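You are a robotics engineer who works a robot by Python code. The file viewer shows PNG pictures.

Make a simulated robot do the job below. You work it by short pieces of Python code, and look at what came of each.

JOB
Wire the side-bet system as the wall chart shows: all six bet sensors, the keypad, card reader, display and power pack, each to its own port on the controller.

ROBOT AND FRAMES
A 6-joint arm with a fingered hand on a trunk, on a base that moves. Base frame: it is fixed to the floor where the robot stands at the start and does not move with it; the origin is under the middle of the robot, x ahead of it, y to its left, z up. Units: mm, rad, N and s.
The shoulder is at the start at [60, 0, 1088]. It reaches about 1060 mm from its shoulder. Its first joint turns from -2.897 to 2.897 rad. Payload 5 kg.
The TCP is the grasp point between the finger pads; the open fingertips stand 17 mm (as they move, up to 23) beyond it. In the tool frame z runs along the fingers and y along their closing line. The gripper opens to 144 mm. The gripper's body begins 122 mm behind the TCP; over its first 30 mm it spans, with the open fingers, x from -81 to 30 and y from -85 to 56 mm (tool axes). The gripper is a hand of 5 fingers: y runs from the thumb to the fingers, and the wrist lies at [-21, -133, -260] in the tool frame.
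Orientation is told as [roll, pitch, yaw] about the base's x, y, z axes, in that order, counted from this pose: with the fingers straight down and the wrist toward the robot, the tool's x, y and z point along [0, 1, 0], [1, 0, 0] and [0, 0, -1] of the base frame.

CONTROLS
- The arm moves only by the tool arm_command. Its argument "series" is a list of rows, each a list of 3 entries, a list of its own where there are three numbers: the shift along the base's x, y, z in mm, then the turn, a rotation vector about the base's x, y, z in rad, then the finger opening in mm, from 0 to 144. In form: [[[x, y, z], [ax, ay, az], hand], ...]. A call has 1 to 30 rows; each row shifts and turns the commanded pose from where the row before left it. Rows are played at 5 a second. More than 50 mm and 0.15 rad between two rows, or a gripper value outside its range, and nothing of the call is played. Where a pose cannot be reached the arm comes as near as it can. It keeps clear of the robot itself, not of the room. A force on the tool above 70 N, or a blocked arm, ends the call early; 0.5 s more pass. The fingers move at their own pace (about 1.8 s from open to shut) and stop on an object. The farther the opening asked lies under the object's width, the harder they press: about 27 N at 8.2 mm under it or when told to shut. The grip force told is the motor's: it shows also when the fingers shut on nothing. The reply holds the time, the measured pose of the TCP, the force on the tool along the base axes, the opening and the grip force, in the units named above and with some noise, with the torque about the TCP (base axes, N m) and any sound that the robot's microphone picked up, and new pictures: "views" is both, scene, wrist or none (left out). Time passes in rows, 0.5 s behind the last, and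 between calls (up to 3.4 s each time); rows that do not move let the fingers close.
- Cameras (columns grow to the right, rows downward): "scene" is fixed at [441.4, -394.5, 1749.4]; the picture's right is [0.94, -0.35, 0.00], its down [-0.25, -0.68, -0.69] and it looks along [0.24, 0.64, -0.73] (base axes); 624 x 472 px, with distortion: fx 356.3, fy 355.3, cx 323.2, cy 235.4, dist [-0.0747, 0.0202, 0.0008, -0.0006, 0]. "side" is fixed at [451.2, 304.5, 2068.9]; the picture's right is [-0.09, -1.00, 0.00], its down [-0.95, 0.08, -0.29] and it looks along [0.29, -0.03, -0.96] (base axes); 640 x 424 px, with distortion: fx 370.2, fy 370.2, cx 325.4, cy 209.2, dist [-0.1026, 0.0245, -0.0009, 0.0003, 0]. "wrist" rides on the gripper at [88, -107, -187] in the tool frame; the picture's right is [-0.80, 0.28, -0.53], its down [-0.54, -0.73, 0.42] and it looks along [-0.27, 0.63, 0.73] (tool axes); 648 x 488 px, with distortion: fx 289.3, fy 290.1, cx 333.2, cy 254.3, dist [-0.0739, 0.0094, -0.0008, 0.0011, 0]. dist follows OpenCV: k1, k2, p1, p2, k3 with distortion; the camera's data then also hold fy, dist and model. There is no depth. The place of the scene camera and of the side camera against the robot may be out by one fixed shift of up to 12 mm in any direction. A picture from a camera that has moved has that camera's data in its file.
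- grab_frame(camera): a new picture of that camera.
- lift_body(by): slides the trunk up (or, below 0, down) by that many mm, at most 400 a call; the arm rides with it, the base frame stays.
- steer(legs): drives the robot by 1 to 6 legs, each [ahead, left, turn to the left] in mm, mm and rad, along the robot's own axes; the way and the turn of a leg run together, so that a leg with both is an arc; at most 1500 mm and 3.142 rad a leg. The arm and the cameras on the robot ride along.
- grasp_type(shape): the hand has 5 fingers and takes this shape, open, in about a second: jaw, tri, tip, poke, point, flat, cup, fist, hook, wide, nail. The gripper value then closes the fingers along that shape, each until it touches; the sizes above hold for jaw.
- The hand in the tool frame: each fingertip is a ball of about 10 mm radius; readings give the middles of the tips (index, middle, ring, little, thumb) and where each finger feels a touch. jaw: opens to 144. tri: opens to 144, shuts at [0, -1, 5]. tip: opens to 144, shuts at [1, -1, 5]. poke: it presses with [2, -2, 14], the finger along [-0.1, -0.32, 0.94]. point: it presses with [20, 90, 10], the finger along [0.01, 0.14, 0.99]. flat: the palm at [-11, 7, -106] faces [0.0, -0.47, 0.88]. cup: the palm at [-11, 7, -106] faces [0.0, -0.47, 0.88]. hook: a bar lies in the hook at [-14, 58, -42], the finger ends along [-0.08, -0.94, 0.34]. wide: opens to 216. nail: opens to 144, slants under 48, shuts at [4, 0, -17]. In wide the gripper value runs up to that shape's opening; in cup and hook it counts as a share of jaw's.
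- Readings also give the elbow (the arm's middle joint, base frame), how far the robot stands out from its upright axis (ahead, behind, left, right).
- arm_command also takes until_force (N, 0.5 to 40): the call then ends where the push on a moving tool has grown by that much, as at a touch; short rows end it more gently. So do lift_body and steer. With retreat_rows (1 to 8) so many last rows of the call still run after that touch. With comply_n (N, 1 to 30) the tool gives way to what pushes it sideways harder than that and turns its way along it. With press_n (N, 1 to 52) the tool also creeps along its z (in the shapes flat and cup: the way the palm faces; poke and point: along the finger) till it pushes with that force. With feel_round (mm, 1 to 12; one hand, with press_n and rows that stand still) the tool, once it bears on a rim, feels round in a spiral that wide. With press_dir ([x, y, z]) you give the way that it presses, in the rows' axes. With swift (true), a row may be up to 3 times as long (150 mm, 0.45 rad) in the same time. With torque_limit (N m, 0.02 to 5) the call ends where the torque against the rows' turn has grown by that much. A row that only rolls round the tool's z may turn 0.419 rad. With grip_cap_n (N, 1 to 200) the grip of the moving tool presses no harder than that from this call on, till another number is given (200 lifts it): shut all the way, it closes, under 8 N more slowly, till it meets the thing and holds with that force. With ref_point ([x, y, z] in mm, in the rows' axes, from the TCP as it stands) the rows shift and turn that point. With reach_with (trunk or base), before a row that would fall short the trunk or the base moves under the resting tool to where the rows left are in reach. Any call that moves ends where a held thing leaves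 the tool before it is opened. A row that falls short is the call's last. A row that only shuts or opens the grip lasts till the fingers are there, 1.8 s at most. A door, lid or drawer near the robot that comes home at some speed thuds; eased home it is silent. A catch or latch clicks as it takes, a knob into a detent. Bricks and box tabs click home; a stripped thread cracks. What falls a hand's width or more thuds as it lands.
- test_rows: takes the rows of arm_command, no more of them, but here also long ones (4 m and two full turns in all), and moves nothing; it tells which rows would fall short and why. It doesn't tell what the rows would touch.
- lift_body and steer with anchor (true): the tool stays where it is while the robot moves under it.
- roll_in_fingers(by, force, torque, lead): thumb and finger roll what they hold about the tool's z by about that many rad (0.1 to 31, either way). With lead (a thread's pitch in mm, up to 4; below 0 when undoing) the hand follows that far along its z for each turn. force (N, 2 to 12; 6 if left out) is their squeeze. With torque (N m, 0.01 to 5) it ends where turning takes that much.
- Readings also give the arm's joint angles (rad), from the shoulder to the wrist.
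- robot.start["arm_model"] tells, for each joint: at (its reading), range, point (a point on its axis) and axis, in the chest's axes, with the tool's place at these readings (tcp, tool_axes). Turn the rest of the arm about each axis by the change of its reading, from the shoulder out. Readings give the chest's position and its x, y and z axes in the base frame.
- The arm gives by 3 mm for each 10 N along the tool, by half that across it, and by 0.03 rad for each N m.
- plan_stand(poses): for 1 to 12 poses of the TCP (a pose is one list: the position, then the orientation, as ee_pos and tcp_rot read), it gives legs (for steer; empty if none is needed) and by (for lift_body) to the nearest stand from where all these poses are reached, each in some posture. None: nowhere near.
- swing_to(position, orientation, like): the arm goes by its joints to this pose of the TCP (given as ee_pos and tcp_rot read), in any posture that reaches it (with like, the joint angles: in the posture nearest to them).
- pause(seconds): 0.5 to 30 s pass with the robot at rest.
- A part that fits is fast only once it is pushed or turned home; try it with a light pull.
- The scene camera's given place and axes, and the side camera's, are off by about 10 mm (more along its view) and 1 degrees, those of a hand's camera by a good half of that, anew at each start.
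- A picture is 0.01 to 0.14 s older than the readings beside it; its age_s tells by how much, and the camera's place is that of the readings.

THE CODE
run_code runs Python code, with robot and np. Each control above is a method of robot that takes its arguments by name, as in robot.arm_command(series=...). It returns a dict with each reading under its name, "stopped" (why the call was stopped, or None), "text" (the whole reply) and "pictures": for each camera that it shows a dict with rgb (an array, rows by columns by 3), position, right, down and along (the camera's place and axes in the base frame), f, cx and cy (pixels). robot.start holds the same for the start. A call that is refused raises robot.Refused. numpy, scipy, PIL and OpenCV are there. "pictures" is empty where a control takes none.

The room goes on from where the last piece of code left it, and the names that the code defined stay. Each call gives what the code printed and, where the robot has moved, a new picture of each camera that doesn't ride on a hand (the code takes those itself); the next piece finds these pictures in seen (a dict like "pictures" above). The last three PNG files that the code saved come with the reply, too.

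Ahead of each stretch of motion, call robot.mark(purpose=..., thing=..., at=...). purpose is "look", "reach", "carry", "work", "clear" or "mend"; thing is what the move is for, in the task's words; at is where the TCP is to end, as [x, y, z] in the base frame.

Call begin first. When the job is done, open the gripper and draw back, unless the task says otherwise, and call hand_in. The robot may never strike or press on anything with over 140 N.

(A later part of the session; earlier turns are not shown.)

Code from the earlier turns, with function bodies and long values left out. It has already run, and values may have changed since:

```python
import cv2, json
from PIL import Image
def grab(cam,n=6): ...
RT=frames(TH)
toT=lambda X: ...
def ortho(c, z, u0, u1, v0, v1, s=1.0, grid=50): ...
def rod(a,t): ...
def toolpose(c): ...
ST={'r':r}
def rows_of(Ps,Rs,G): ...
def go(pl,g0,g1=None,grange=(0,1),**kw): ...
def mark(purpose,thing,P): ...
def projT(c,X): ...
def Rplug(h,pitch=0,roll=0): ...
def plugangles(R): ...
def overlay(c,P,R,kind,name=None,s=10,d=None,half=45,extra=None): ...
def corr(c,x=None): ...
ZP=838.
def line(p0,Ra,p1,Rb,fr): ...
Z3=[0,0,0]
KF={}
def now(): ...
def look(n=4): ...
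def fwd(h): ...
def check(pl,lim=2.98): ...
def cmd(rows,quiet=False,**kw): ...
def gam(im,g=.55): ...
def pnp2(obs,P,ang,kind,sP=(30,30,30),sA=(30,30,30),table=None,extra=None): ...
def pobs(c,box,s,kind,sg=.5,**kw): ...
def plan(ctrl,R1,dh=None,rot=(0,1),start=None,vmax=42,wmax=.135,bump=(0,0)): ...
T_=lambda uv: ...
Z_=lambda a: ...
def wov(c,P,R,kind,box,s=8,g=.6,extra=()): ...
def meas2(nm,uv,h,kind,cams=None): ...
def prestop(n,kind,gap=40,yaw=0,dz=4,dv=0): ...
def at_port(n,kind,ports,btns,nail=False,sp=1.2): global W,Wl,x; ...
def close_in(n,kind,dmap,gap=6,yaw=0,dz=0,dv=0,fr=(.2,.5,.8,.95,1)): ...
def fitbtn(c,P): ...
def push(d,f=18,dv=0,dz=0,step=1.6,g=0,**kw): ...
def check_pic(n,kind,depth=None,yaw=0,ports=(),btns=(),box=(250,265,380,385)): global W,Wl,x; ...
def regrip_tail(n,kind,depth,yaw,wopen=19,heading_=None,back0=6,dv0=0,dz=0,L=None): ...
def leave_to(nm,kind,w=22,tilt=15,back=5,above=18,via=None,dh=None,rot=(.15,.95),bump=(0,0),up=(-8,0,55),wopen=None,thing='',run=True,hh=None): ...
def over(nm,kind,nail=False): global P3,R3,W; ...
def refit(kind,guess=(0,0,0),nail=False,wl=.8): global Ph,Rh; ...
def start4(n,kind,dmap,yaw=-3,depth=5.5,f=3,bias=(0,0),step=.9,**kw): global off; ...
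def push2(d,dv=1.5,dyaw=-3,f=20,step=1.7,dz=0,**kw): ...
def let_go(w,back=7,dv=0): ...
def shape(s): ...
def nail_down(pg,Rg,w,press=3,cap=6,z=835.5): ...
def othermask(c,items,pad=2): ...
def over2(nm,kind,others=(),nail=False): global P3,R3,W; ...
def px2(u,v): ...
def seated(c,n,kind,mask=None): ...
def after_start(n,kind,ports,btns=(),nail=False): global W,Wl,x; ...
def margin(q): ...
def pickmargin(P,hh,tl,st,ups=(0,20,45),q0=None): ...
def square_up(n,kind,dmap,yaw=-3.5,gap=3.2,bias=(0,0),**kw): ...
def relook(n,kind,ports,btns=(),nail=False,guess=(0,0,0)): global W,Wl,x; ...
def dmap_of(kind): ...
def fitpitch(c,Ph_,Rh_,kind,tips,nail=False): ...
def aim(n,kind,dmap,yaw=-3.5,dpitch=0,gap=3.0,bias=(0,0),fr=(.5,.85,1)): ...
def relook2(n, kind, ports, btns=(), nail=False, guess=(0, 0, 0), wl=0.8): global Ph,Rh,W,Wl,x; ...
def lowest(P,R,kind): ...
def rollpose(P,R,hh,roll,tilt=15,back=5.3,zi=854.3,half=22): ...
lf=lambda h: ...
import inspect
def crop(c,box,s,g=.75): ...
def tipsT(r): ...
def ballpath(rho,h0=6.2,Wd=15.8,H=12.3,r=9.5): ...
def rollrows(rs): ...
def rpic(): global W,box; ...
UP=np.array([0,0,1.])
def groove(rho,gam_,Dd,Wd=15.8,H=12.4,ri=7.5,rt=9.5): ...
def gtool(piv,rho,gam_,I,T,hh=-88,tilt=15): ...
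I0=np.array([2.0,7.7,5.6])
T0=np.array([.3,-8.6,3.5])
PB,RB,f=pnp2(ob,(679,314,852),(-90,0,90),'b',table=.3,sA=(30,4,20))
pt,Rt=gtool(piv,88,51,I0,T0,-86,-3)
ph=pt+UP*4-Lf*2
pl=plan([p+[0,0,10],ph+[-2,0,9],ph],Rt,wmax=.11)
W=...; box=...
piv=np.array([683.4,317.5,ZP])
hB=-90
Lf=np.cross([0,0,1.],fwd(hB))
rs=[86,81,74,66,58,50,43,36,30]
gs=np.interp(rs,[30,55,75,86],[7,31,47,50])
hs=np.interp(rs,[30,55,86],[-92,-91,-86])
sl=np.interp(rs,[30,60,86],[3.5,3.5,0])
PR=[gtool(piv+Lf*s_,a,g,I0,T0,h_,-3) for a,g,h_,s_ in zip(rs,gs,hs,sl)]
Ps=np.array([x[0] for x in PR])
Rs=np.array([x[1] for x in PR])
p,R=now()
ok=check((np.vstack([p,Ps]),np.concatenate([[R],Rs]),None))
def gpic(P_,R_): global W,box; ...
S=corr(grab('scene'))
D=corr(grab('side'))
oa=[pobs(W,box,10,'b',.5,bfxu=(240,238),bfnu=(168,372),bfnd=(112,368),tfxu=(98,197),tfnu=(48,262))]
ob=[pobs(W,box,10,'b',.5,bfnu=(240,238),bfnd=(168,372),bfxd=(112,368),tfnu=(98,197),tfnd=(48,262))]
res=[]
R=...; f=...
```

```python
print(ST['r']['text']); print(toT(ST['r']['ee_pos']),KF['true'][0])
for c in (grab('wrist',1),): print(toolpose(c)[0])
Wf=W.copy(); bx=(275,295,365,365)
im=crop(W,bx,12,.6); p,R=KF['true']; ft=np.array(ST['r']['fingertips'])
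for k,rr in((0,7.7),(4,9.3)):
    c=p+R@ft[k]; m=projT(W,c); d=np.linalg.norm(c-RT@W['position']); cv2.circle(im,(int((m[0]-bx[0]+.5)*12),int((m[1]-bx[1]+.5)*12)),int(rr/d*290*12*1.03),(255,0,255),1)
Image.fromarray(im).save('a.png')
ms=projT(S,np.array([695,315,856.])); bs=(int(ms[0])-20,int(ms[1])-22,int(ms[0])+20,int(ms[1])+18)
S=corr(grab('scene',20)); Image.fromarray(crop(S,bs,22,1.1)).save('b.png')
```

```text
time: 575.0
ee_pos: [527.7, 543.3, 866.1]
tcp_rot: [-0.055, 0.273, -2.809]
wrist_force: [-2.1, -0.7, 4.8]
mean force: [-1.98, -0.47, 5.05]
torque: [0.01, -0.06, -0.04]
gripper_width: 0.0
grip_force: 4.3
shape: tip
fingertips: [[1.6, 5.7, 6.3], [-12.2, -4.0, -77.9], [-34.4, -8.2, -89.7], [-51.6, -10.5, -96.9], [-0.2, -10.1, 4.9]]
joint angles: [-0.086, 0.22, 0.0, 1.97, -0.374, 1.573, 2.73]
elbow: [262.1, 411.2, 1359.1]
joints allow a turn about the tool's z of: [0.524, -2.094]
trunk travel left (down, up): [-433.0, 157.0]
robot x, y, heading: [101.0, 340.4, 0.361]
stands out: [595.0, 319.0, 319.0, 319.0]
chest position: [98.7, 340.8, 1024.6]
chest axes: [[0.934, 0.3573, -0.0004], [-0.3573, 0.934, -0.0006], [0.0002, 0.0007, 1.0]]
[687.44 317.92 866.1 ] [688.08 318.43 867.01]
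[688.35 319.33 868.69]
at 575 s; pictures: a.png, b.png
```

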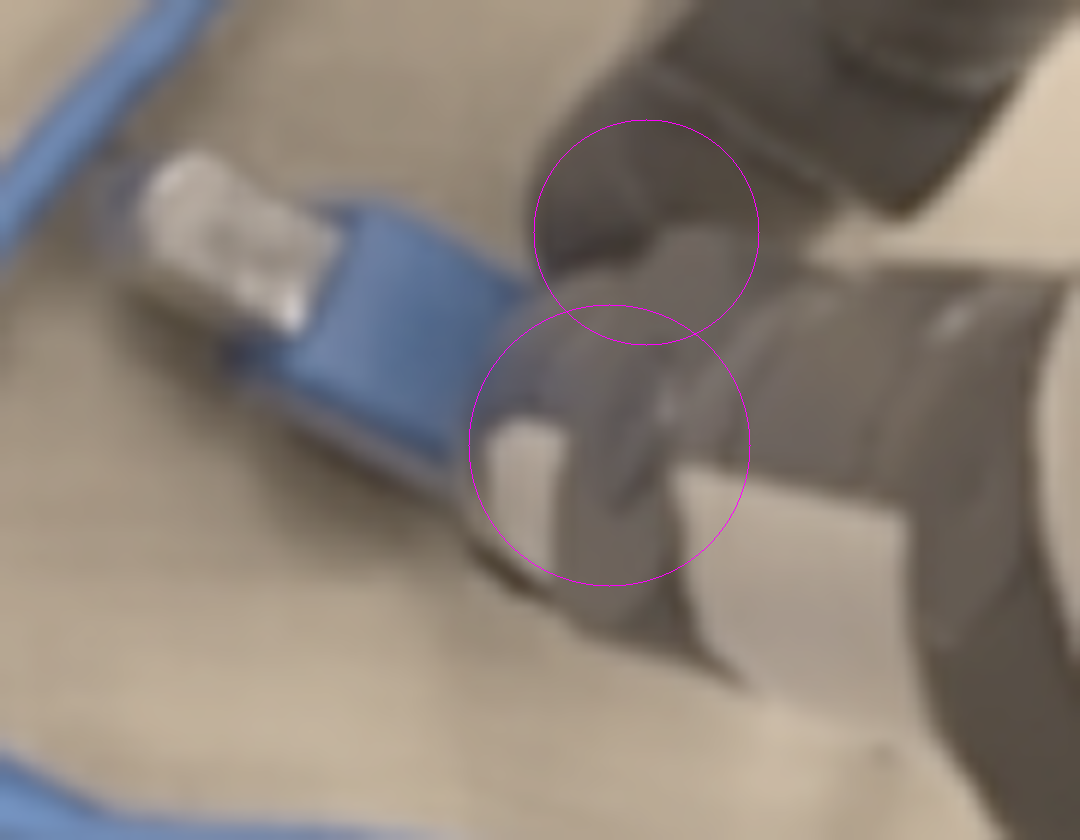

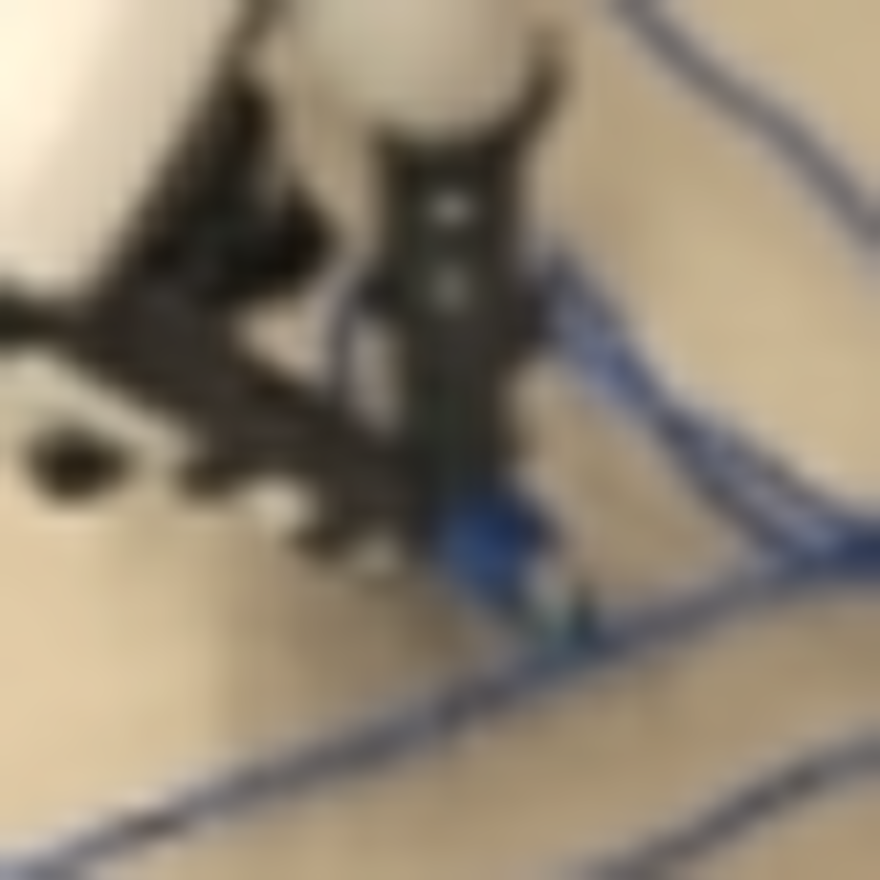

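```python
def sim2d(keys,par,T=None,dt=5e-4,rec=False,rho0=89,x0=0.):
    # keys rows: t, x, dz (feed-forward), beta_eff(deg), D, press(N; 0=off).  x,z: midpoint of the two tip centres. plug centre starts at x0
    K=np.array(keys,float); T=K[-1,0]+.4 if T is None else T; n=len(par['mf']); g=lambda k:np.asarray(par[k],float)
    mf,mt,kt,kc,cr,Wd,H,ex,gain,lag=[g(k) for k in('mf','mt','kt','kc','cr','W','H','ex','gain','lag')]; ri,rt=7.7,9.2
    x=x0+ex.copy(); a=np.full(n,np.radians(rho0)); z=Wd/2*np.sin(a)+H/2*np.cos(a); zc=np.zeros(n); Fx=np.zeros(n);Fz=np.zeros(n)
    hx=np.zeros(n);hz=np.zeros(n); fo=np.zeros((2,n)); sb=np.zeros((2,n)); st=np.zeros((4,n)); prev=None; out=[]; b=.012; bl=b*60
    cor=np.array([[1,1],[1,-1],[-1,1],[-1,-1]])*.5; Fm=np.zeros(n); pc=None
    for i in range(int(T/dt)):
        t=i*dt; X,Z,be,P=[np.interp(t,K[:,0],K[:,j]) for j in(1,2,3,5)]; D=np.interp(t+lag,K[:,0],K[:,4]); be=np.radians(be); u=np.array([np.cos(be),np.sin(be)])
        if P>0: zc-=dt*np.clip(gain*(P-Fz),-16,16)
        c,s=np.cos(a),np.sin(a); fx=np.zeros(n);fz=np.full(n,-.06);M=-kt*(a-np.pi/2); Fx=np.zeros(n);Fz=np.zeros(n); cur=[]
        for j,(sg,r) in enumerate(((-1,ri),(1,rt))):
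            L=sg*(D/2+fo[j]); bx=X+hx+L*u[0]; bz=Z+zc+hz+L*u[1]; lx=c*(bx-x)+s*(bz-z); lz=-s*(bx-x)+c*(bz-z)
            qx=np.clip(lx,-Wd/2+.8,Wd/2-.8); qz=np.clip(lz,-H/2+.8,H/2-.8); d=np.hypot(lx-qx,lz-qz)+1e-9; nx=(c*(lx-qx)-s*(lz-qz))/d; nz=(s*(lx-qx)+c*(lz-qz))/d
            N=kc*np.maximum(r+.8-d,0); px=bx-nx*r; pz=bz-nz*r; cur.append((bx,bz))
            if prev is not None:
                da=a-prev[2]; db=be-prev[3]; vx=(bx-prev[4][j][0])-db*(pz-bz)-((x-prev[0])-da*(pz-z)); vz=(bz-prev[4][j][1])+db*(px-bx)-((z-prev[1])+da*(px-x))
                sb[j]+=6*(vx*-nz+vz*nx)-6*cr*sb[j]*dt; sb[j]=np.clip(sb[j],-mf*N,mf*N)
            gx=-N*nx+sb[j]*-nz; gz=-N*nz+sb[j]*nx; fx+=gx;fz+=gz;M+=(px-x)*gz-(pz-z)*gx
            Nt=8*np.maximum(r-bz,0); Fx-=gx; Fz+=-gz+Nt; fl=sg*(-gx*u[0]+(-gz+Nt)*u[1])
            tgt=np.where(D<17.5,np.maximum(fl-4,0)/1.,fl/5); fo[j]+=(tgt-fo[j])*dt/.03
        cx=[]
        for j in range(4):
            rx=c*cor[j,0]*(Wd-1)-s*cor[j,1]*(H-1); rz=s*cor[j,0]*(Wd-1)+c*cor[j,1]*(H-1)-.5; N=5*np.maximum(-(z+rz),0); cx.append(x+rx)
            if prev is not None: st[j]-=5*(cx[j]-prev[5][j])+5*cr*st[j]*dt; st[j]=np.clip(st[j],-mt*N,mt*N)
            fx+=st[j];fz+=N;M+=rx*N-rz*st[j]
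        prev=(x.copy(),z.copy(),a.copy(),be,cur,cx); x=x+fx/b*dt; z=z+fz/b*dt; a=a+M/bl*dt; hx+=(Fx*.15-hx)*dt/.04; hz+=(Fz*.3-hz)*dt/.04; Fm=np.maximum(Fm,Fz)
        if rec and i%400==0: out.append((t,np.degrees(a),x.copy(),cur[0][0]-x,cur[0][1],cur[1][0]-x,cur[1][1],Fz.copy()))
    return dict(rho=np.degrees(a),x=x,ix=cur[0][0]-x,iz=cur[0][1],tx=cur[1][0]-x,tz=cur[1][1],Fz=Fz,Fx=Fx,Fm=Fm,out=out)
rng=np.random.default_rng(1); n=400
par=dict(mf=rng.uniform(.6,1.6,n),mt=rng.uniform(.35,.55,n),kt=np.exp(rng.uniform(np.log(.6),np.log(10),n)),kc=rng.uniform(2,7,n),cr=np.exp(rng.uniform(np.log(.05),np.log(3),n)),W=rng.uniform(15.3,16,n),H=rng.uniform(12.2,13.4,n),ex=rng.normal(0,.8,n),gain=rng.uniform(1,3,n),lag=rng.uniform(-.1,.1,n))
import time; t0=time.time()
# experiment 1: thumb alone
B=np.array([ballpath(x) for x in [90,83,74,65,56,47,40]]); k1=[(0,-21.5,26.3,0,43,3),(.4,-21.5,26.3,0,43,3)]+[(.4+.2*i,-21.5+B[i,0]-B[0,0],26.3+B[i,1]-B[0,1],0,43,3) for i in range(1,7)]+[(1.61,-21.5+B[6,0]-B[0,0],26.3+B[6,1]-B[0,1],0,43,0)]
e1=sim2d(k1,par,T=2.2)
def gk(rs,gs,sl,P,t0=.2,xp=6.2):
    ks=[]
    for i,(a,g_,s_) in enumerate(zip(rs,gs,sl)):
        ii,tt=groove(a,g_,16.5); m=(ii+tt)/2; ks.append((t0+.2*i,xp+s_+m[0],m[1],a-g_,16.5,P))
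    return [(0,)+ks[0][1:]]+ks+[(ks[-1][0]+.4,)+ks[-1][1:],(ks[-1][0]+.41,)+ks[-1][1:5]+(0,)]
rs=[85,80,73,65,57,49,41,33,25,17,9,2]; e2=sim2d(gk(rs,np.interp(rs,[0,40,85],[12,38,49]),[0]*12,3,xp=5.6),par)
rs=[86,81,74,66,58,50,43,36,30]; e3=sim2d(gk(rs,np.interp(rs,[30,55,75,86],[7,31,47,50]),np.interp(rs,[30,60,86],[3.5,3.5,0]),4,xp=5.8),par)
print(time.time()-t0)
c1=(e1['rho']>75)&(e1['x']<6); c2=(e2['rho']<30); c3=(e3['rho']>75)
print(c1.mean(),c2.mean(),c3.mean(),(c1&c2).mean(),(c2&c3).mean(),(c1&c2&c3).mean())
for nm,e in(('1',e1),('2',e2),('3',e3)): print(nm,np.percentile(e['rho'],[5,25,50,75,95]).round(0),np.percentile(e['x'],[5,25,50,75,95]).round(1))
for nm,c in(('c1',c1),('c2',c2),('c3',c3),('all',c1&c2&c3)):
    if c.any(): print(nm,{k:np.percentile(v[c],[10,50,90]).round(2).tolist() for k,v in par.items() if k in('mf','mt','kt','cr','kc')})
```

```text
13.817112922668457
0.135 1.0 0.0125 0.135 0.0125 0.0125
1 [36. 38. 45. 54. 90.] [-0.1  6.2  7.1  7.8  9.4]
2 [-0.  1.  3.  8. 15.] [12.7 13.5 13.9 14.3 14.9]
3 [15. 21. 28. 41. 59.] [11.7 12.3 13.  14.  15.4]
c1 {'mf': [0.66, 0.87, 1.41], 'mt': [0.38, 0.44, 0.51], 'kt': [1.06, 2.46, 7.29], 'kc': [2.35, 4.42, 6.71], 'cr': [0.07, 0.38, 1.54]}
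c2 {'mf': [0.7, 1.08, 1.48], 'mt': [0.38, 0.45, 0.53], 'kt': [0.86, 2.59, 8.03], 'kc': [2.42, 4.5, 6.47], 'cr': [0.08, 0.37, 1.88]}
c3 {'mf': [1.04, 1.42, 1.45], 'mt': [0.36, 0.38, 0.39], 'kt': [2.01, 3.83, 7.03], 'kc': [2.11, 3.84, 5.07], 'cr': [0.12, 0.13, 0.42]}
all {'mf': [1.04, 1.42, 1.45], 'mt': [0.36, 0.38, 0.39], 'kt': [2.01, 3.83, 7.03], 'kc': [2.11, 3.84, 5.07], 'cr': [0.12, 0.13, 0.42]}
at 575 s; pictures: none, as the robot has not moved
```

```python
n=2500; rng=np.random.default_rng(2)
par=dict(mf=rng.uniform(.6,2.0,n),mt=rng.uniform(.28,.48,n),kt=np.exp(rng.uniform(np.log(.6),np.log(14),n)),kc=rng.uniform(1.5,7,n),cr=np.exp(rng.uniform(np.log(.03),np.log(3),n)),W=rng.uniform(15.3,16,n),H=rng.uniform(12.2,13.6,n),ex=rng.normal(0,.8,n),gain=rng.uniform(1,3,n),lag=rng.uniform(-.1,.1,n))
t0=time.time(); e1=sim2d(k1,par,T=2.2); par['ex']=rng.normal(0,.8,n)
rs=[85,80,73,65,57,49,41,33,25,17,9,2]; e2=sim2d(gk(rs,np.interp(rs,[0,40,85],[12,38,49]),[0]*12,3,xp=5.6),par); par['ex']=rng.normal(0,.8,n)
rs=[86,81,74,66,58,50,43,36,30]; e3=sim2d(gk(rs,np.interp(rs,[30,55,75,86],[7,31,47,50]),np.interp(rs,[30,60,86],[3.5,3.5,0]),4,xp=5.8),par)
c1=(e1['rho']>72)&(e1['x']<7); c2=(e2['rho']<30)&(e2['rho']>4); c3=(e3['rho']>75); print(time.time()-t0,c1.mean(),c2.mean(),c3.mean(),(c1&c2&c3).sum(),(c2&c3).sum())
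for nm,c in(('c1',c1),('c2',c2),('c3',c3),('23',c2&c3),('all',c1&c2&c3)):
    if c.any(): print(nm,{k:np.percentile(v[c],[10,50,90]).round(2).tolist() for k,v in par.items() if k in('mf','mt','kt','cr','kc')})
c=c1&c2&c3; print('e1 x',np.percentile(e1['x'][c],[10,50,90]),'e2',np.percentile(e2['x'][c],[10,50,90]),np.percentile(e2['rho'][c],[10,50,90]),'e3',np.percentile(e3['x'][c],[10,50,90]),np.percentile(e3['tz'][c],[10,50,90]),np.percentile(e3['tx'][c],[10,50,90]))
POST={k:v[c2&c3] for k,v in par.items()}
```

```text
35.99458146095276 0.1148 0.576 0.2164 76 399
c1 {'mf': [0.67, 0.99, 1.79], 'mt': [0.3, 0.39, 0.46], 'kt': [0.91, 3.84, 10.08], 'kc': [2.02, 4.14, 6.39], 'cr': [0.04, 0.29, 2.02]}
c2 {'mf': [0.77, 1.34, 1.87], 'mt': [0.3, 0.38, 0.46], 'kt': [1.14, 5.4, 11.51], 'kc': [1.86, 3.92, 6.38], 'cr': [0.05, 0.32, 1.43]}
c3 {'mf': [0.83, 1.42, 1.9], 'mt': [0.29, 0.31, 0.37], 'kt': [0.85, 4.31, 11.44], 'kc': [1.86, 3.8, 6.33], 'cr': [0.04, 0.17, 1.21]}
23 {'mf': [0.79, 1.38, 1.89], 'mt': [0.29, 0.32, 0.38], 'kt': [1.49, 6.32, 11.97], 'kc': [1.76, 3.69, 6.37], 'cr': [0.04, 0.21, 1.31]}
all {'mf': [0.77, 1.36, 1.85], 'mt': [0.29, 0.34, 0.4], 'kt': [1.61, 5.43, 11.42], 'kc': [1.93, 3.98, 6.16], 'cr': [0.04, 0.24, 1.45]}
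e1 x [-1.25  0.05  1.04] e2 [14.69 15.27 15.75] [13.08 20.21 25.2 ] e3 [17.49 18.46 18.96] [22.78 23.51 24.19] [1.67 2.16 3.09]
at 575 s; pictures: none, as the robot has not moved
```

```python
src=inspect.getsource(sim2d).replace('def sim2d','def simv').replace("K=np.array(keys,float); T=K[-1,0]+.4 if T is None else T;","K=keys; nk=K.shape[0]; ar=np.arange(K.shape[2]);")
src=src.replace("t=i*dt; X,Z,be,P=[np.interp(t,K[:,0],K[:,j]) for j in(1,2,3,5)]; D=np.interp(t+lag,K[:,0],K[:,4]); be=np.radians(be); u=np.array([np.cos(be),np.sin(be)])",
"t=i*dt; k=min(int(t/.2),nk-2); w=min(t/.2-k,1); X,Z,be,_,P=K[k]*(1-w)+K[k+1]*w; be=np.radians(be); u=np.array([np.cos(be),np.sin(be)])\n        if i%20==0: kk=np.clip((t+lag)/.2,0,nk-1.001); k0=kk.astype(int); Dt=K[k0,3,ar]*(1-kk+k0)+K[k0+1,3,ar]*(kk-k0)\n        D=Dt if i==0 else D+np.clip(Dt-D,-80*dt,80*dt)")
src=src.replace("if P>0: zc-=dt*np.clip(gain*(P-Fz),-16,16)","zc-=dt*np.clip(gain*(P-Fz),-16,16)*(P>0)")
exec(src)
NP=len(POST['mf'])
def draw(n,seed):
    rg=np.random.default_rng(seed); i=rg.integers(0,NP,n); q={k:v[i].copy() for k,v in POST.items()}; q['ex']=rg.normal(0,.6,n); q['mt']=np.clip(q['mt']+rg.normal(.02,.025,n),.27,.5); q['lag']=rg.uniform(-.15,.15,n); return q
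TK=np.array([0,1,3,5,7,9,11,13,15,17,19,21,23]); NR=27
def keys_of(v):
    # v: x knots(12), beta knots(12), z knots(12), open start, open length, D1, press
    r=np.arange(NR); x=np.interp(r,TK,np.r_[0,v[:12]])-6.0; be=np.interp(r,TK,np.r_[22,np.clip(v[12:24],-12,36)]); z=np.interp(r,TK,np.r_[0,v[24:36]])+20.3
    D=np.interp(r,[v[36],v[36]+max(v[37],1),24,25],[16.5,v[38],v[38],30.5]); return np.stack([x,z,be,D,np.full(NR,np.clip(v[39],2.5,9))],1)
def score(e):
    ok=(np.abs(e['rho'])<9)&(e['iz']<11.5)&(e['tz']<11.8)&(e['ix']<-12)&(e['tx']>13)
    return ok*1.-np.minimum(np.abs(e['rho']),45)/90-np.clip(np.maximum(e['iz'],e['tz'])-10,0,12)/30-np.clip(e['Fm']-20,0,50)/60,ok
def evalv(V,m,seed,rec=False):
    q=draw(m,seed); q={k:np.tile(v,len(V)) for k,v in q.items()}; K=np.repeat(np.stack([keys_of(v) for v in V],2),m,2); e=simv(K,q,T=(NR-1)*.2,dt=8e-4,rec=rec); s,ok=score(e); return s.reshape(len(V),m).mean(1),ok.reshape(len(V),m).mean(1),e
v0=np.r_[[1.5,7,13,17,19,20,20,21,22,23,23,23],[19,10,4,8,16,22,22,20,16,10,5,3],[.5,2.5,3.5,2.5,1,0,-2.5,-6,-9,-12,-13,-13],11,4,32,5]
t0=time.time(); s,ok,e=evalv([v0],120,0,True); print(time.time()-t0,s,ok)
for o in e['out']: print('%.2f'%o[0],*[np.percentile(x,[15,50,85]).round(0) for x in o[1:]])
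```

```text
4.5286641120910645 [-0.69] [0.]
0.00 [87. 88. 89.] [-0.  0.  1.] [-14. -14. -13.] [17. 17. 17.] [1. 2. 2.] [23. 23. 23.] [ 3.  6. 10.]
0.32 [80. 82. 83.] [1. 1. 2.] [-13. -12. -12.] [19. 19. 19.] [3. 4. 4.] [23. 24. 24.] [3. 4. 4.]
0.64 [67. 69. 72.] [3. 3. 4.] [-11. -10. -10.] [21. 21. 21.] [6. 6. 7.] [23. 24. 24.] [4. 4. 5.]
0.96 [52. 54. 57.] [5. 6. 6.] [-8. -8. -7.] [22. 22. 22.] [8. 9. 9.] [23. 23. 24.] [4. 4. 4.]
1.28 [40. 42. 45.] [7. 8. 8.] [-7. -6. -5.] [20. 21. 22.] [10. 10. 11.] [22. 23. 24.] [4. 5. 5.]
1.60 [29. 32. 35.] [ 9.  9. 10.] [-6. -6. -5.] [19. 20. 21.] [10. 11. 11.] [22. 23. 24.] [5. 6. 6.]
1.92 [18. 22. 28.] [10. 11. 12.] [-6. -5. -5.] [18. 19. 20.] [10. 10. 11.] [23. 24. 25.] [6. 6. 7.]
2.24 [11. 16. 23.] [11. 12. 13.] [-7. -6. -5.] [17. 18. 19.] [ 9. 10. 12.] [23. 25. 26.] [6. 7. 7.]
2.56 [19. 27. 33.] [ 9. 10. 12.] [-8. -6. -6.] [16. 18. 19.] [12. 14. 16.] [24. 26. 27.] [8. 9. 9.]
2.88 [31. 39. 47.] [ 8.  9. 11.] [-10.  -7.  -6.] [14. 17. 18.] [17. 19. 21.] [24. 27. 28.] [ 8. 10. 11.]
3.20 [38. 42. 54.] [ 7.  8. 15.] [-14.  -8.  -7.] [ 9. 17. 18.] [16. 22. 23.] [19. 26. 28.] [ 4.  9. 11.]
3.52 [35. 41. 58.] [ 7.  9. 15.] [-14.  -8.  -6.] [ 7. 17. 19.] [17. 23. 24.] [15. 25. 27.] [ 6.  8. 10.]
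3.84 [34. 40. 90.] [ 8.  9. 16.] [-14.  -7.  -6.] [ 7. 18. 20.] [17. 24. 25.] [12. 23. 25.] [6. 7. 9.]
4.16 [36. 42. 90.] [ 7.  8. 16.] [-15.  -7.  -6.] [ 7. 19. 20.] [17. 24. 26.] [10. 22. 23.] [5. 6. 7.]
4.48 [37. 43. 90.] [ 7.  8. 16.] [-15.  -8.  -6.] [ 7. 19. 21.] [17. 24. 26.] [ 9. 21. 23.] [4. 5. 6.]
4.80 [36. 42. 90.] [ 7.  9. 16.] [-15.  -8.  -6.] [ 7. 19. 21.] [17. 24. 26.] [ 9. 21. 23.] [5. 5. 5.]
5.12 [33. 40. 90.] [ 8.  9. 16.] [-14.  -7.  -6.] [ 7. 19. 21.] [16. 23. 25.] [ 9. 21. 23.] [5. 5. 5.]
at 575 s; pictures: none, as the robot has not moved
```

```python
import os; print(os.cpu_count())
def cem(mu,sd,it,N=70,m=24,seed=0):
    rg=np.random.default_rng(seed); best=None
    for k in range(it):
        E=rg.normal(size=(N,40))
        for a in(0,12,24): E[:,a:a+12]=np.cumsum(E[:,a:a+12],1)*.3+E[:,a:a+12]*.55
        V=mu+sd*E; V[0]=mu
        if best is not None: V[1]=best
        V[:,36]=np.clip(V[:,36],4,18); V[:,37]=np.clip(V[:,37],1,8); V[:,38]=np.clip(V[:,38],30,36); V[:,39]=np.clip(V[:,39],2.5,9); V[:,12:24]=np.clip(V[:,12:24],-12,36)
        s,ok,e=evalv(V,m,seed*100+k); i=np.argsort(-s)[:9]; best=V[i[0]]; print(k,'mu %.2f/%.2f'%(s[0],ok[0]),'best',s[i[:3]].round(2),ok[i[:3]].round(2))
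        mu=V[i].mean(0); sd=sd*.6+.4*np.minimum(V[i].std(0)*1.1,sd*1.1)
    return mu,sd,best
v1=np.r_[[1.5,7,12,14,14,13,11,10,10,10,10,10],[19,10,6,14,26,32,32,26,18,10,5,3],[.5,2.5,3.5,2.5,1,-1,-4,-7,-10,-12,-13,-13],11,3,32,4.5]
sd0=np.r_[[1]+[2.5]*11,[2]+[6]*11,[.5]+[1.5]*11,2,1.5,1,1.2]
t0=time.time(); mu,sd,best=cem(v1,sd0,5); print(time.time()-t0)
```

```text
2
0 mu -0.50/0.12 best [0.13 0.09 0.06] [0.38 0.5  0.38]
1 mu 0.07/0.46 best [0.69 0.64 0.62] [0.83 0.75 0.75]
2 mu 0.85/0.92 best [0.85 0.69 0.59] [0.92 0.75 0.71]
3 mu 0.83/0.88 best [0.88 0.83 0.82] [0.92 0.88 0.88]
4 mu 0.93/0.96 best [0.93 0.92 0.77] [0.96 0.96 0.88]
61.51552772521973
at 575 s; pictures: none, as the robot has not moved
```

```python
mu,sd,best=cem(mu,sd,6,N=50,m=48,seed=1)
s,ok,e=evalv([mu,best],300,77,True); print(s,ok)
print(mu[:12].round(1),mu[12:24].round(0),mu[24:36].round(1),mu[36:].round(1))
for o in e['out']: print('%.2f'%o[0],*[np.percentile(x[:300],[10,50,90]).round(0) for x in o[1:]])
```

```text
0 mu 0.88/0.94 best [0.94 0.93 0.93] [0.96 0.98 0.98]
1 mu 0.89/0.96 best [0.96 0.96 0.94] [1.   0.98 0.98]
2 mu 0.94/0.98 best [0.96 0.96 0.95] [1.   0.98 1.  ]
3 mu 0.90/0.96 best [0.98 0.97 0.97] [1. 1. 1.]
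4 mu 0.92/0.96 best [0.95 0.95 0.93] [0.98 1.   0.98]
5 mu 0.91/0.96 best [0.98 0.98 0.98] [1. 1. 1.]
[0.96 0.96] [0.99 0.98]
[ 1.7  7.7 10.5 10.6 13.4  7.2  6.8  7.1 10.7 15.  13.8 12.5] [17.  4.  4.  7. 19. 24. 22. 28. 10.  7.  3. -2.] [  0.4   1.    1.2   3.   -0.4  -3.9  -6.6  -8.4  -9.8 -14.9 -15.6 -16.9] [10.4  4.4 30.8  8.4]
0.00 [87. 88. 89.] [-1.  0.  1.] [-14. -14. -13.] [17. 17. 17.] [1. 2. 2.] [23. 23. 23.] [ 3.  6. 10.]
0.32 [81. 82. 84.] [1. 1. 2.] [-13. -12. -11.] [18. 19. 19.] [3. 4. 5.] [21. 22. 23.] [5. 6. 7.]
0.64 [67. 69. 72.] [3. 3. 4.] [-10. -10.  -9.] [19. 21. 21.] [6. 7. 7.] [21. 22. 22.] [7. 8. 9.]
0.96 [59. 61. 64.] [4. 5. 5.] [-9. -9. -8.] [19. 21. 21.] [7. 8. 8.] [20. 22. 23.] [8. 8. 8.]
1.28 [57. 59. 62.] [4. 5. 6.] [-9. -9. -8.] [19. 21. 21.] [7. 8. 8.] [21. 23. 23.] [6. 7. 7.]
1.60 [50. 53. 57.] [5. 6. 7.] [-9. -8. -8.] [17. 19. 19.] [7. 8. 9.] [21. 23. 23.] [ 9.  9. 10.]
1.92 [50. 53. 58.] [6. 6. 7.] [-10.  -9.  -8.] [15. 17. 18.] [6. 7. 8.] [21. 23. 24.] [11. 11. 12.]
2.24 [61. 69. 82.] [4. 5. 6.] [-14. -13. -11.] [12. 14. 16.] [4. 5. 6.] [20. 22. 23.] [ 8. 10. 11.]
2.56 [51. 59. 74.] [5. 6. 7.] [-18. -17. -15.] [10. 12. 13.] [5. 7. 8.] [19. 21. 22.] [ 9. 10. 11.]
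2.88 [42. 51. 65.] [6. 7. 8.] [-21. -19. -18.] [ 7.  8. 10.] [6. 8. 9.] [20. 22. 23.] [ 8.  9. 11.]
3.20 [28. 38. 53.] [ 7.  9. 10.] [-21. -20. -18.] [ 8.  9. 10.] [ 9. 10. 11.] [18. 19. 21.] [ 7.  9. 10.]
3.52 [-1.  2. 30.] [ 5.  6. 10.] [-19. -15. -15.] [ 7.  8. 11.] [12. 16. 16.] [12. 13. 16.] [ 6.  8. 11.]
3.84 [1. 2. 4.] [8. 8. 8.] [-15. -15. -15.] [7. 7. 8.] [16. 16. 17.] [10. 11. 11.] [ 9. 10. 12.]
4.16 [0. 1. 3.] [7. 8. 8.] [-15. -15. -15.] [7. 7. 8.] [16. 16. 17.] [ 9.  9. 10.] [ 8.  9. 10.]
4.48 [-2. -1.  1.] [6. 6. 7.] [-15. -15. -15.] [8. 8. 9.] [16. 16. 17.] [8. 8. 8.] [10. 10. 11.]
4.80 [-4. -2. -0.] [6. 6. 6.] [-15. -15. -15.] [ 9.  9. 10.] [16. 16. 17.] [8. 8. 8.] [ 9.  9. 10.]
5.12 [-3. -1.  1.] [6. 6. 6.] [-15. -15. -15.] [ 9.  9. 10.] [16. 16. 17.] [8. 8. 8.] [8. 9. 9.]
at 575 s; pictures: none, as the robot has not moved
```

```python
src2=src.replace("tgt=np.where(D<17.5,np.maximum(fl-4,0)/1.,fl/5)","tgt=np.where(D<17.5,np.maximum(fl-9,0)/.5,np.minimum(fl,9)/par['kf']+np.maximum(fl-9,0)/.5)")
src2=src2.replace("Dt=K[k0,3,ar]*(1-kk+k0)+K[k0+1,3,ar]*(kk-k0)","Dt=K[k0+1,3,ar]; Dt=Dt+(Dt>18)*par['eD']").replace("be=np.radians(be);","be=np.radians(be+par['eb']);")
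exec(src2)
def draw(n,seed):
    rg=np.random.default_rng(seed); i=rg.integers(0,NP,n); q={k:v[i].copy() for k,v in POST.items()}; q['ex']=rg.normal(0,.8,n); q['mt']=np.clip(q['mt']+rg.normal(.03,.03,n),.27,.5); q['lag']=rg.uniform(-.2,.25,n)
    q['kf']=rg.uniform(3.5,8,n); q['eD']=rg.normal(0,.9,n); q['eb']=rg.normal(0,2,n); return q
def keys_of(v):
    r=np.arange(NR); x=np.interp(r,TK,np.r_[0,v[:12]])-6.0; be=np.interp(r,TK,np.r_[22,np.clip(v[12:24],-12,36)]); z=np.interp(r,TK,np.r_[0,v[24:36]])+20.3
    D=np.select([r<13,r<14,r<15],[16.5,24.5,27.7],v[38]); return np.stack([x,z,be,D,np.full(NR,np.clip(v[39],2.5,9))],1)
s,ok,e=evalv([mu,best],200,78); print(s,ok)
sd1=np.r_[[.5]+[1.2]*11,[1.5]+[3]*11,[.3]+[.8]*11,.1,.1,.5,.7]
mu2,sd2,best2=cem(mu,sd1,7,N=44,m=56,seed=2)
```

```text
[0.82 0.77] [0.89 0.84]
0 mu 0.93/0.96 best [0.95 0.93 0.91] [0.98 0.96 0.95]
1 mu 0.89/0.93 best [0.89 0.89 0.87] [0.93 0.93 0.91]
2 mu 0.79/0.86 best [0.89 0.84 0.84] [0.93 0.89 0.89]
3 mu 0.87/0.91 best [0.91 0.9  0.9 ] [0.95 0.95 0.95]
4 mu 0.89/0.93 best [0.9  0.89 0.89] [0.93 0.93 0.93]
5 mu 0.85/0.89 best [0.91 0.87 0.87] [0.95 0.91 0.91]
6 mu 0.89/0.93 best [0.95 0.95 0.95] [0.98 0.98 0.98]
at 575 s; pictures: none, as the robot has not moved
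```

```python
s,ok,e=evalv([mu2,best2],400,79,True); print(s,ok)
print(mu2[:12].round(1),mu2[12:24].round(0),mu2[24:36].round(1),mu2[36:].round(1))
for o in e['out']: print('%.2f'%o[0],*[np.percentile(x[:400],[10,50,90]).round(0) for x in o[1:]])
```

```text
[0.86 0.87] [0.91 0.91]
[ 1.7  7.2  9.9 11.2 13.7  7.1  6.3  6.7 10.8 14.8 12.  11.7] [15.  2.  5.  4. 13. 22. 22. 27.  8.  6.  2. -2.] [  0.5   0.7   0.9   3.5  -0.2  -3.7  -5.7  -7.8  -9.2 -14.9 -15.7 -18. ] [10.4  4.3 30.3  8.7]
0.00 [86. 88. 89.] [-1. -0.  1.] [-15. -14. -13.] [17. 17. 18.] [1. 2. 2.] [23. 23. 24.] [ 3.  6. 11.]
0.32 [81. 83. 84.] [0. 1. 2.] [-13. -12. -11.] [18. 19. 20.] [3. 4. 5.] [21. 22. 23.] [6. 7. 8.]
0.64 [69. 72. 75.] [2. 3. 4.] [-11. -10.  -9.] [19. 21. 22.] [6. 7. 8.] [20. 21. 22.] [8. 9. 9.]
0.96 [60. 63. 68.] [3. 4. 5.] [-10.  -9.  -8.] [19. 20. 21.] [7. 8. 8.] [20. 22. 22.] [8. 9. 9.]
1.28 [56. 58. 63.] [4. 5. 6.] [-9. -8. -8.] [19. 21. 22.] [7. 8. 9.] [21. 22. 23.] [6. 7. 7.]
1.60 [49. 52. 56.] [5. 6. 7.] [-9. -8. -7.] [18. 19. 20.] [8. 9. 9.] [20. 22. 23.] [ 9.  9. 10.]
1.92 [50. 53. 59.] [5. 6. 7.] [-9. -8. -8.] [16. 17. 18.] [6. 7. 8.] [20. 22. 23.] [11. 12. 12.]
2.24 [66. 70. 79.] [3. 4. 5.] [-13. -11. -10.] [13. 15. 17.] [3. 5. 6.] [20. 22. 23.] [ 9. 11. 12.]
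2.56 [47. 59. 75.] [4. 6. 7.] [-20. -17. -12.] [10. 12. 15.] [4. 7. 8.] [19. 22. 23.] [ 8.  9. 11.]
2.88 [40. 49. 64.] [6. 7. 8.] [-21. -20. -18.] [ 7.  8. 11.] [6. 8. 9.] [20. 22. 23.] [ 8.  9. 11.]
3.20 [26. 36. 52.] [6. 8. 9.] [-21. -20. -17.] [ 8. 10. 11.] [ 9. 10. 12.] [17. 19. 21.] [ 8. 10. 11.]
3.52 [-0.  2. 24.] [5. 6. 8.] [-17. -15. -15.] [ 7.  8. 12.] [13. 16. 17.] [10. 13. 16.] [ 5.  9. 11.]
3.84 [0. 2. 9.] [7. 8. 9.] [-15. -15. -14.] [7. 7. 9.] [15. 16. 17.] [ 9. 10. 12.] [10. 11. 13.]
4.16 [-0.  1.  7.] [6. 6. 7.] [-15. -15. -15.] [7. 8. 9.] [15. 16. 17.] [ 8.  9. 11.] [ 9. 10. 11.]
4.48 [-2. -0.  5.] [5. 5. 6.] [-15. -15. -15.] [ 7.  9. 10.] [15. 16. 17.] [8. 8. 9.] [11. 12. 13.]
4.80 [-4. -1.  4.] [5. 5. 6.] [-15. -15. -14.] [ 8.  9. 11.] [16. 16. 17.] [8. 8. 9.] [ 9. 10. 11.]
5.12 [-4. -0.  5.] [5. 5. 6.] [-15. -15. -14.] [ 8.  9. 11.] [16. 16. 17.] [8. 8. 9.] [ 9.  9. 10.]
at 575 s; pictures: none, as the robot has not moved
```

```python
K=keys_of(mu2)[:22]; hB=-92; Lf=np.cross([0,0,1.],fwd(hB)); p,R=now(); MM=np.array([1,-1.5,5.]); M0=p+R@MM; Ps=[];Rs=[]
for k,(x_,z_,be,D_,_) in enumerate(K):
    Q=rod(fwd(hB),np.radians(be-22+2*np.clip((k-12)/3,0,1))); Rk=Q@R; Ps.append(M0+Lf*(x_+6+.3*(k>0))+UP*(z_-20.3)-Rk@MM); Rs.append(Rk)
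Ps=np.array(Ps);Rs=np.array(Rs); G=[0]*13+[3.3,6.3]+[9.3]*7
rows=rows_of(Ps,Rs,G); print(max(np.linalg.norm(x[1]) for x in rows))
if check((Ps,Rs,None)) and max(np.linalg.norm(x[1]) for x in rows)<.15:
    mark('mend','Seat 2 plug',Ps[-1]); r=cmd(rows,press_n=8.5,press_dir=[0,0,-1],grip_cap_n=9)
    gpic(np.array([704,311.5,ZP+6]),Rplug(-92))
```

```text
0.16379858515872472
rows 21 maxerr 0.0 max dq 0.25 qmax [-0.07  0.53  2.06 -0.31  2.1   2.81] qmin [-0.1   0.16  1.62 -0.61  1.37  2.48] end [-0.07  0.53  1.65 -0.56  2.01  2.53]
at 575 s; pictures: none, as the robot has not moved
```

```python
v=mu2.copy(); v[19]=25.3; v[20]=8.8; s,ok,e=evalv([v],300,80); print(s,ok)
K=keys_of(v)[:22]; p,R=now(); M0=p+R@MM; Ps=[];Rs=[]
for k,(x_,z_,be,D_,_) in enumerate(K):
    Q=rod(fwd(hB),np.radians(be-22+2*np.clip((k-12)/3,0,1))); Rk=Q@R; Ps.append(M0+Lf*(x_+6+.3*(k>0))+UP*(z_-20.3)-Rk@MM); Rs.append(Rk)
Ps=np.array(Ps);Rs=np.array(Rs); rows=rows_of(Ps,Rs,G); wm=max(np.linalg.norm(x[1]) for x in rows); print(wm)
if ok[0]>.85 and check((Ps,Rs,None)) and wm<.15:
    mark('mend','Seat 2 plug',Ps[-1]); r=cmd(rows,press_n=8.5,press_dir=[0,0,-1],grip_cap_n=9)
    gpic(np.array([704,311.5,ZP+6]),Rplug(-92))
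```

```text
[0.88] [0.91]
0.1439891082686465
rows 21 maxerr 0.0 max dq 0.22 qmax [-0.07  0.53  2.03 -0.32  2.1   2.8 ] qmin [-0.09  0.19  1.62 -0.61  1.42  2.48] end [-0.07  0.53  1.65 -0.56  2.01  2.53]
t 579.7 stop None | tcp [702.79 318.01 857.29] h -92.10 z-axis [-1.94  3.1 ] | [0.9, -0.4, 7.6] [0.03, -0.13, -0.04] 8.7 1.5 q [-0.07  0.51  1.65 -0.57  2.02  2.52]
    ['touch: [[1.3, 7.5, 6.7], -, -, -, [3.0, -14.4, 11.9]]', "joints allow a turn about the tool's z of: [0.524, -2.967]"]
index [686.6 318.  853.9] thumb [717.4 317.4 856. ] [ 0.9 16.1  6.2] [  0.2 -14.6   3.1] [[1.3, 7.5, 6.7], None, None, None, [3.0, -14.4, 11.9]] [ 0.7 -0.7  7.6]
(283, 289, 353, 349)
at 580 s; pictures: scene, side, a.png
```

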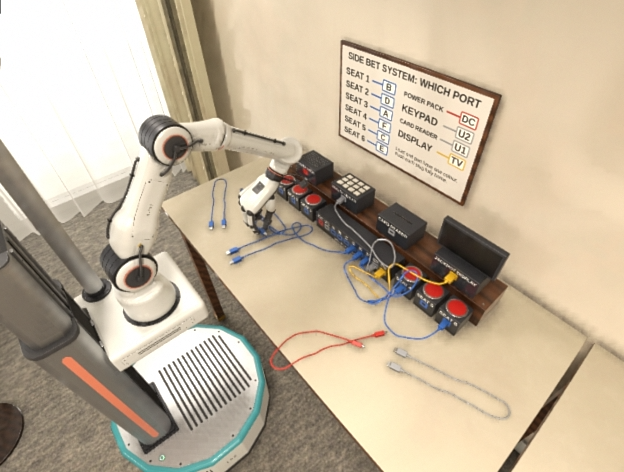

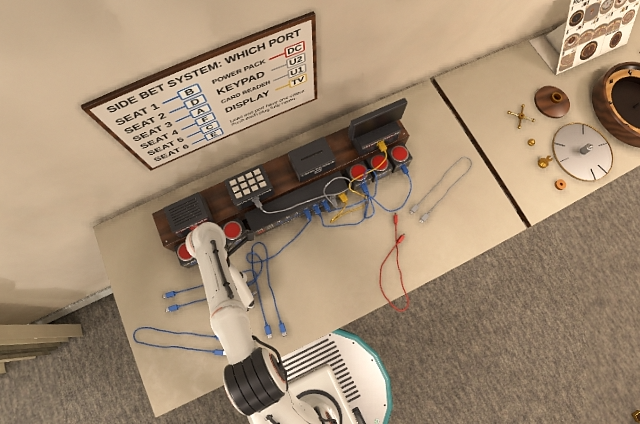

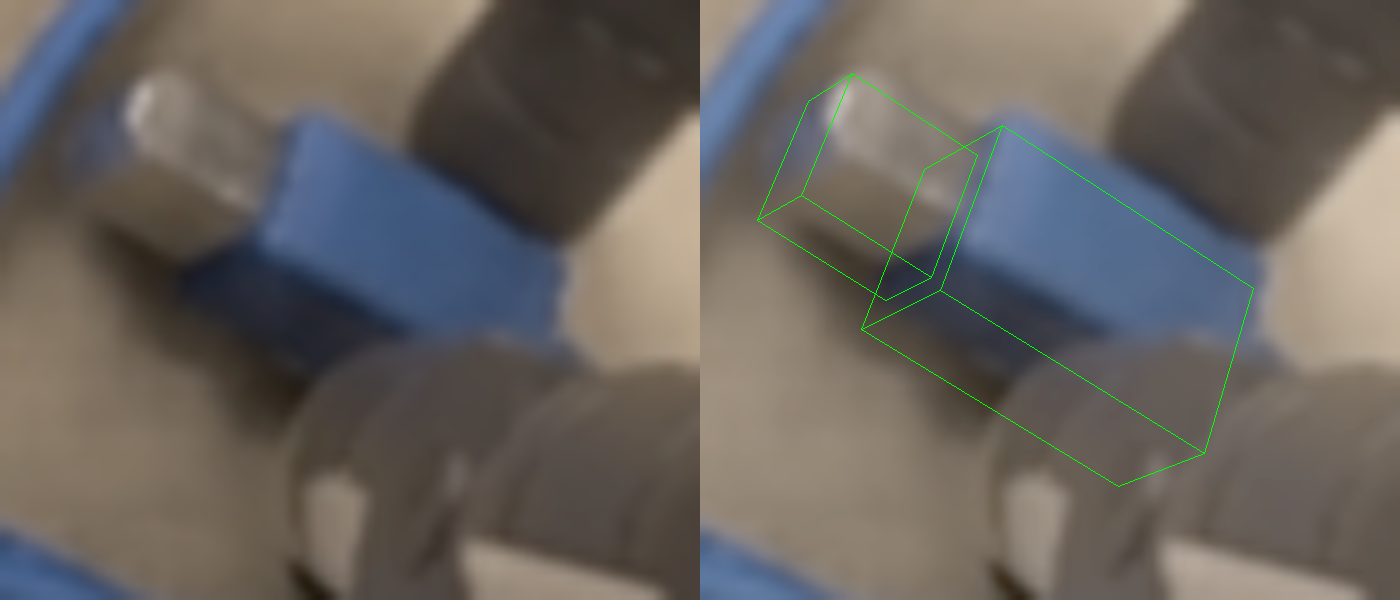

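```python
S=corr(grab('scene',12)); D=corr(grab('side',12))
Image.fromarray(np.hstack([gam(ortho(S,847,500,900,180,640,1.7,grid=50),1.3),gam(ortho(D,847,500,900,180,640,1.7,grid=50),.9)])).save('b.png')
Image.fromarray(gam(ortho(W,847,600,850,220,520,4,grid=20),.8)).save('c.png')
```

```text
at 580 s; pictures: b.png, c.png
```

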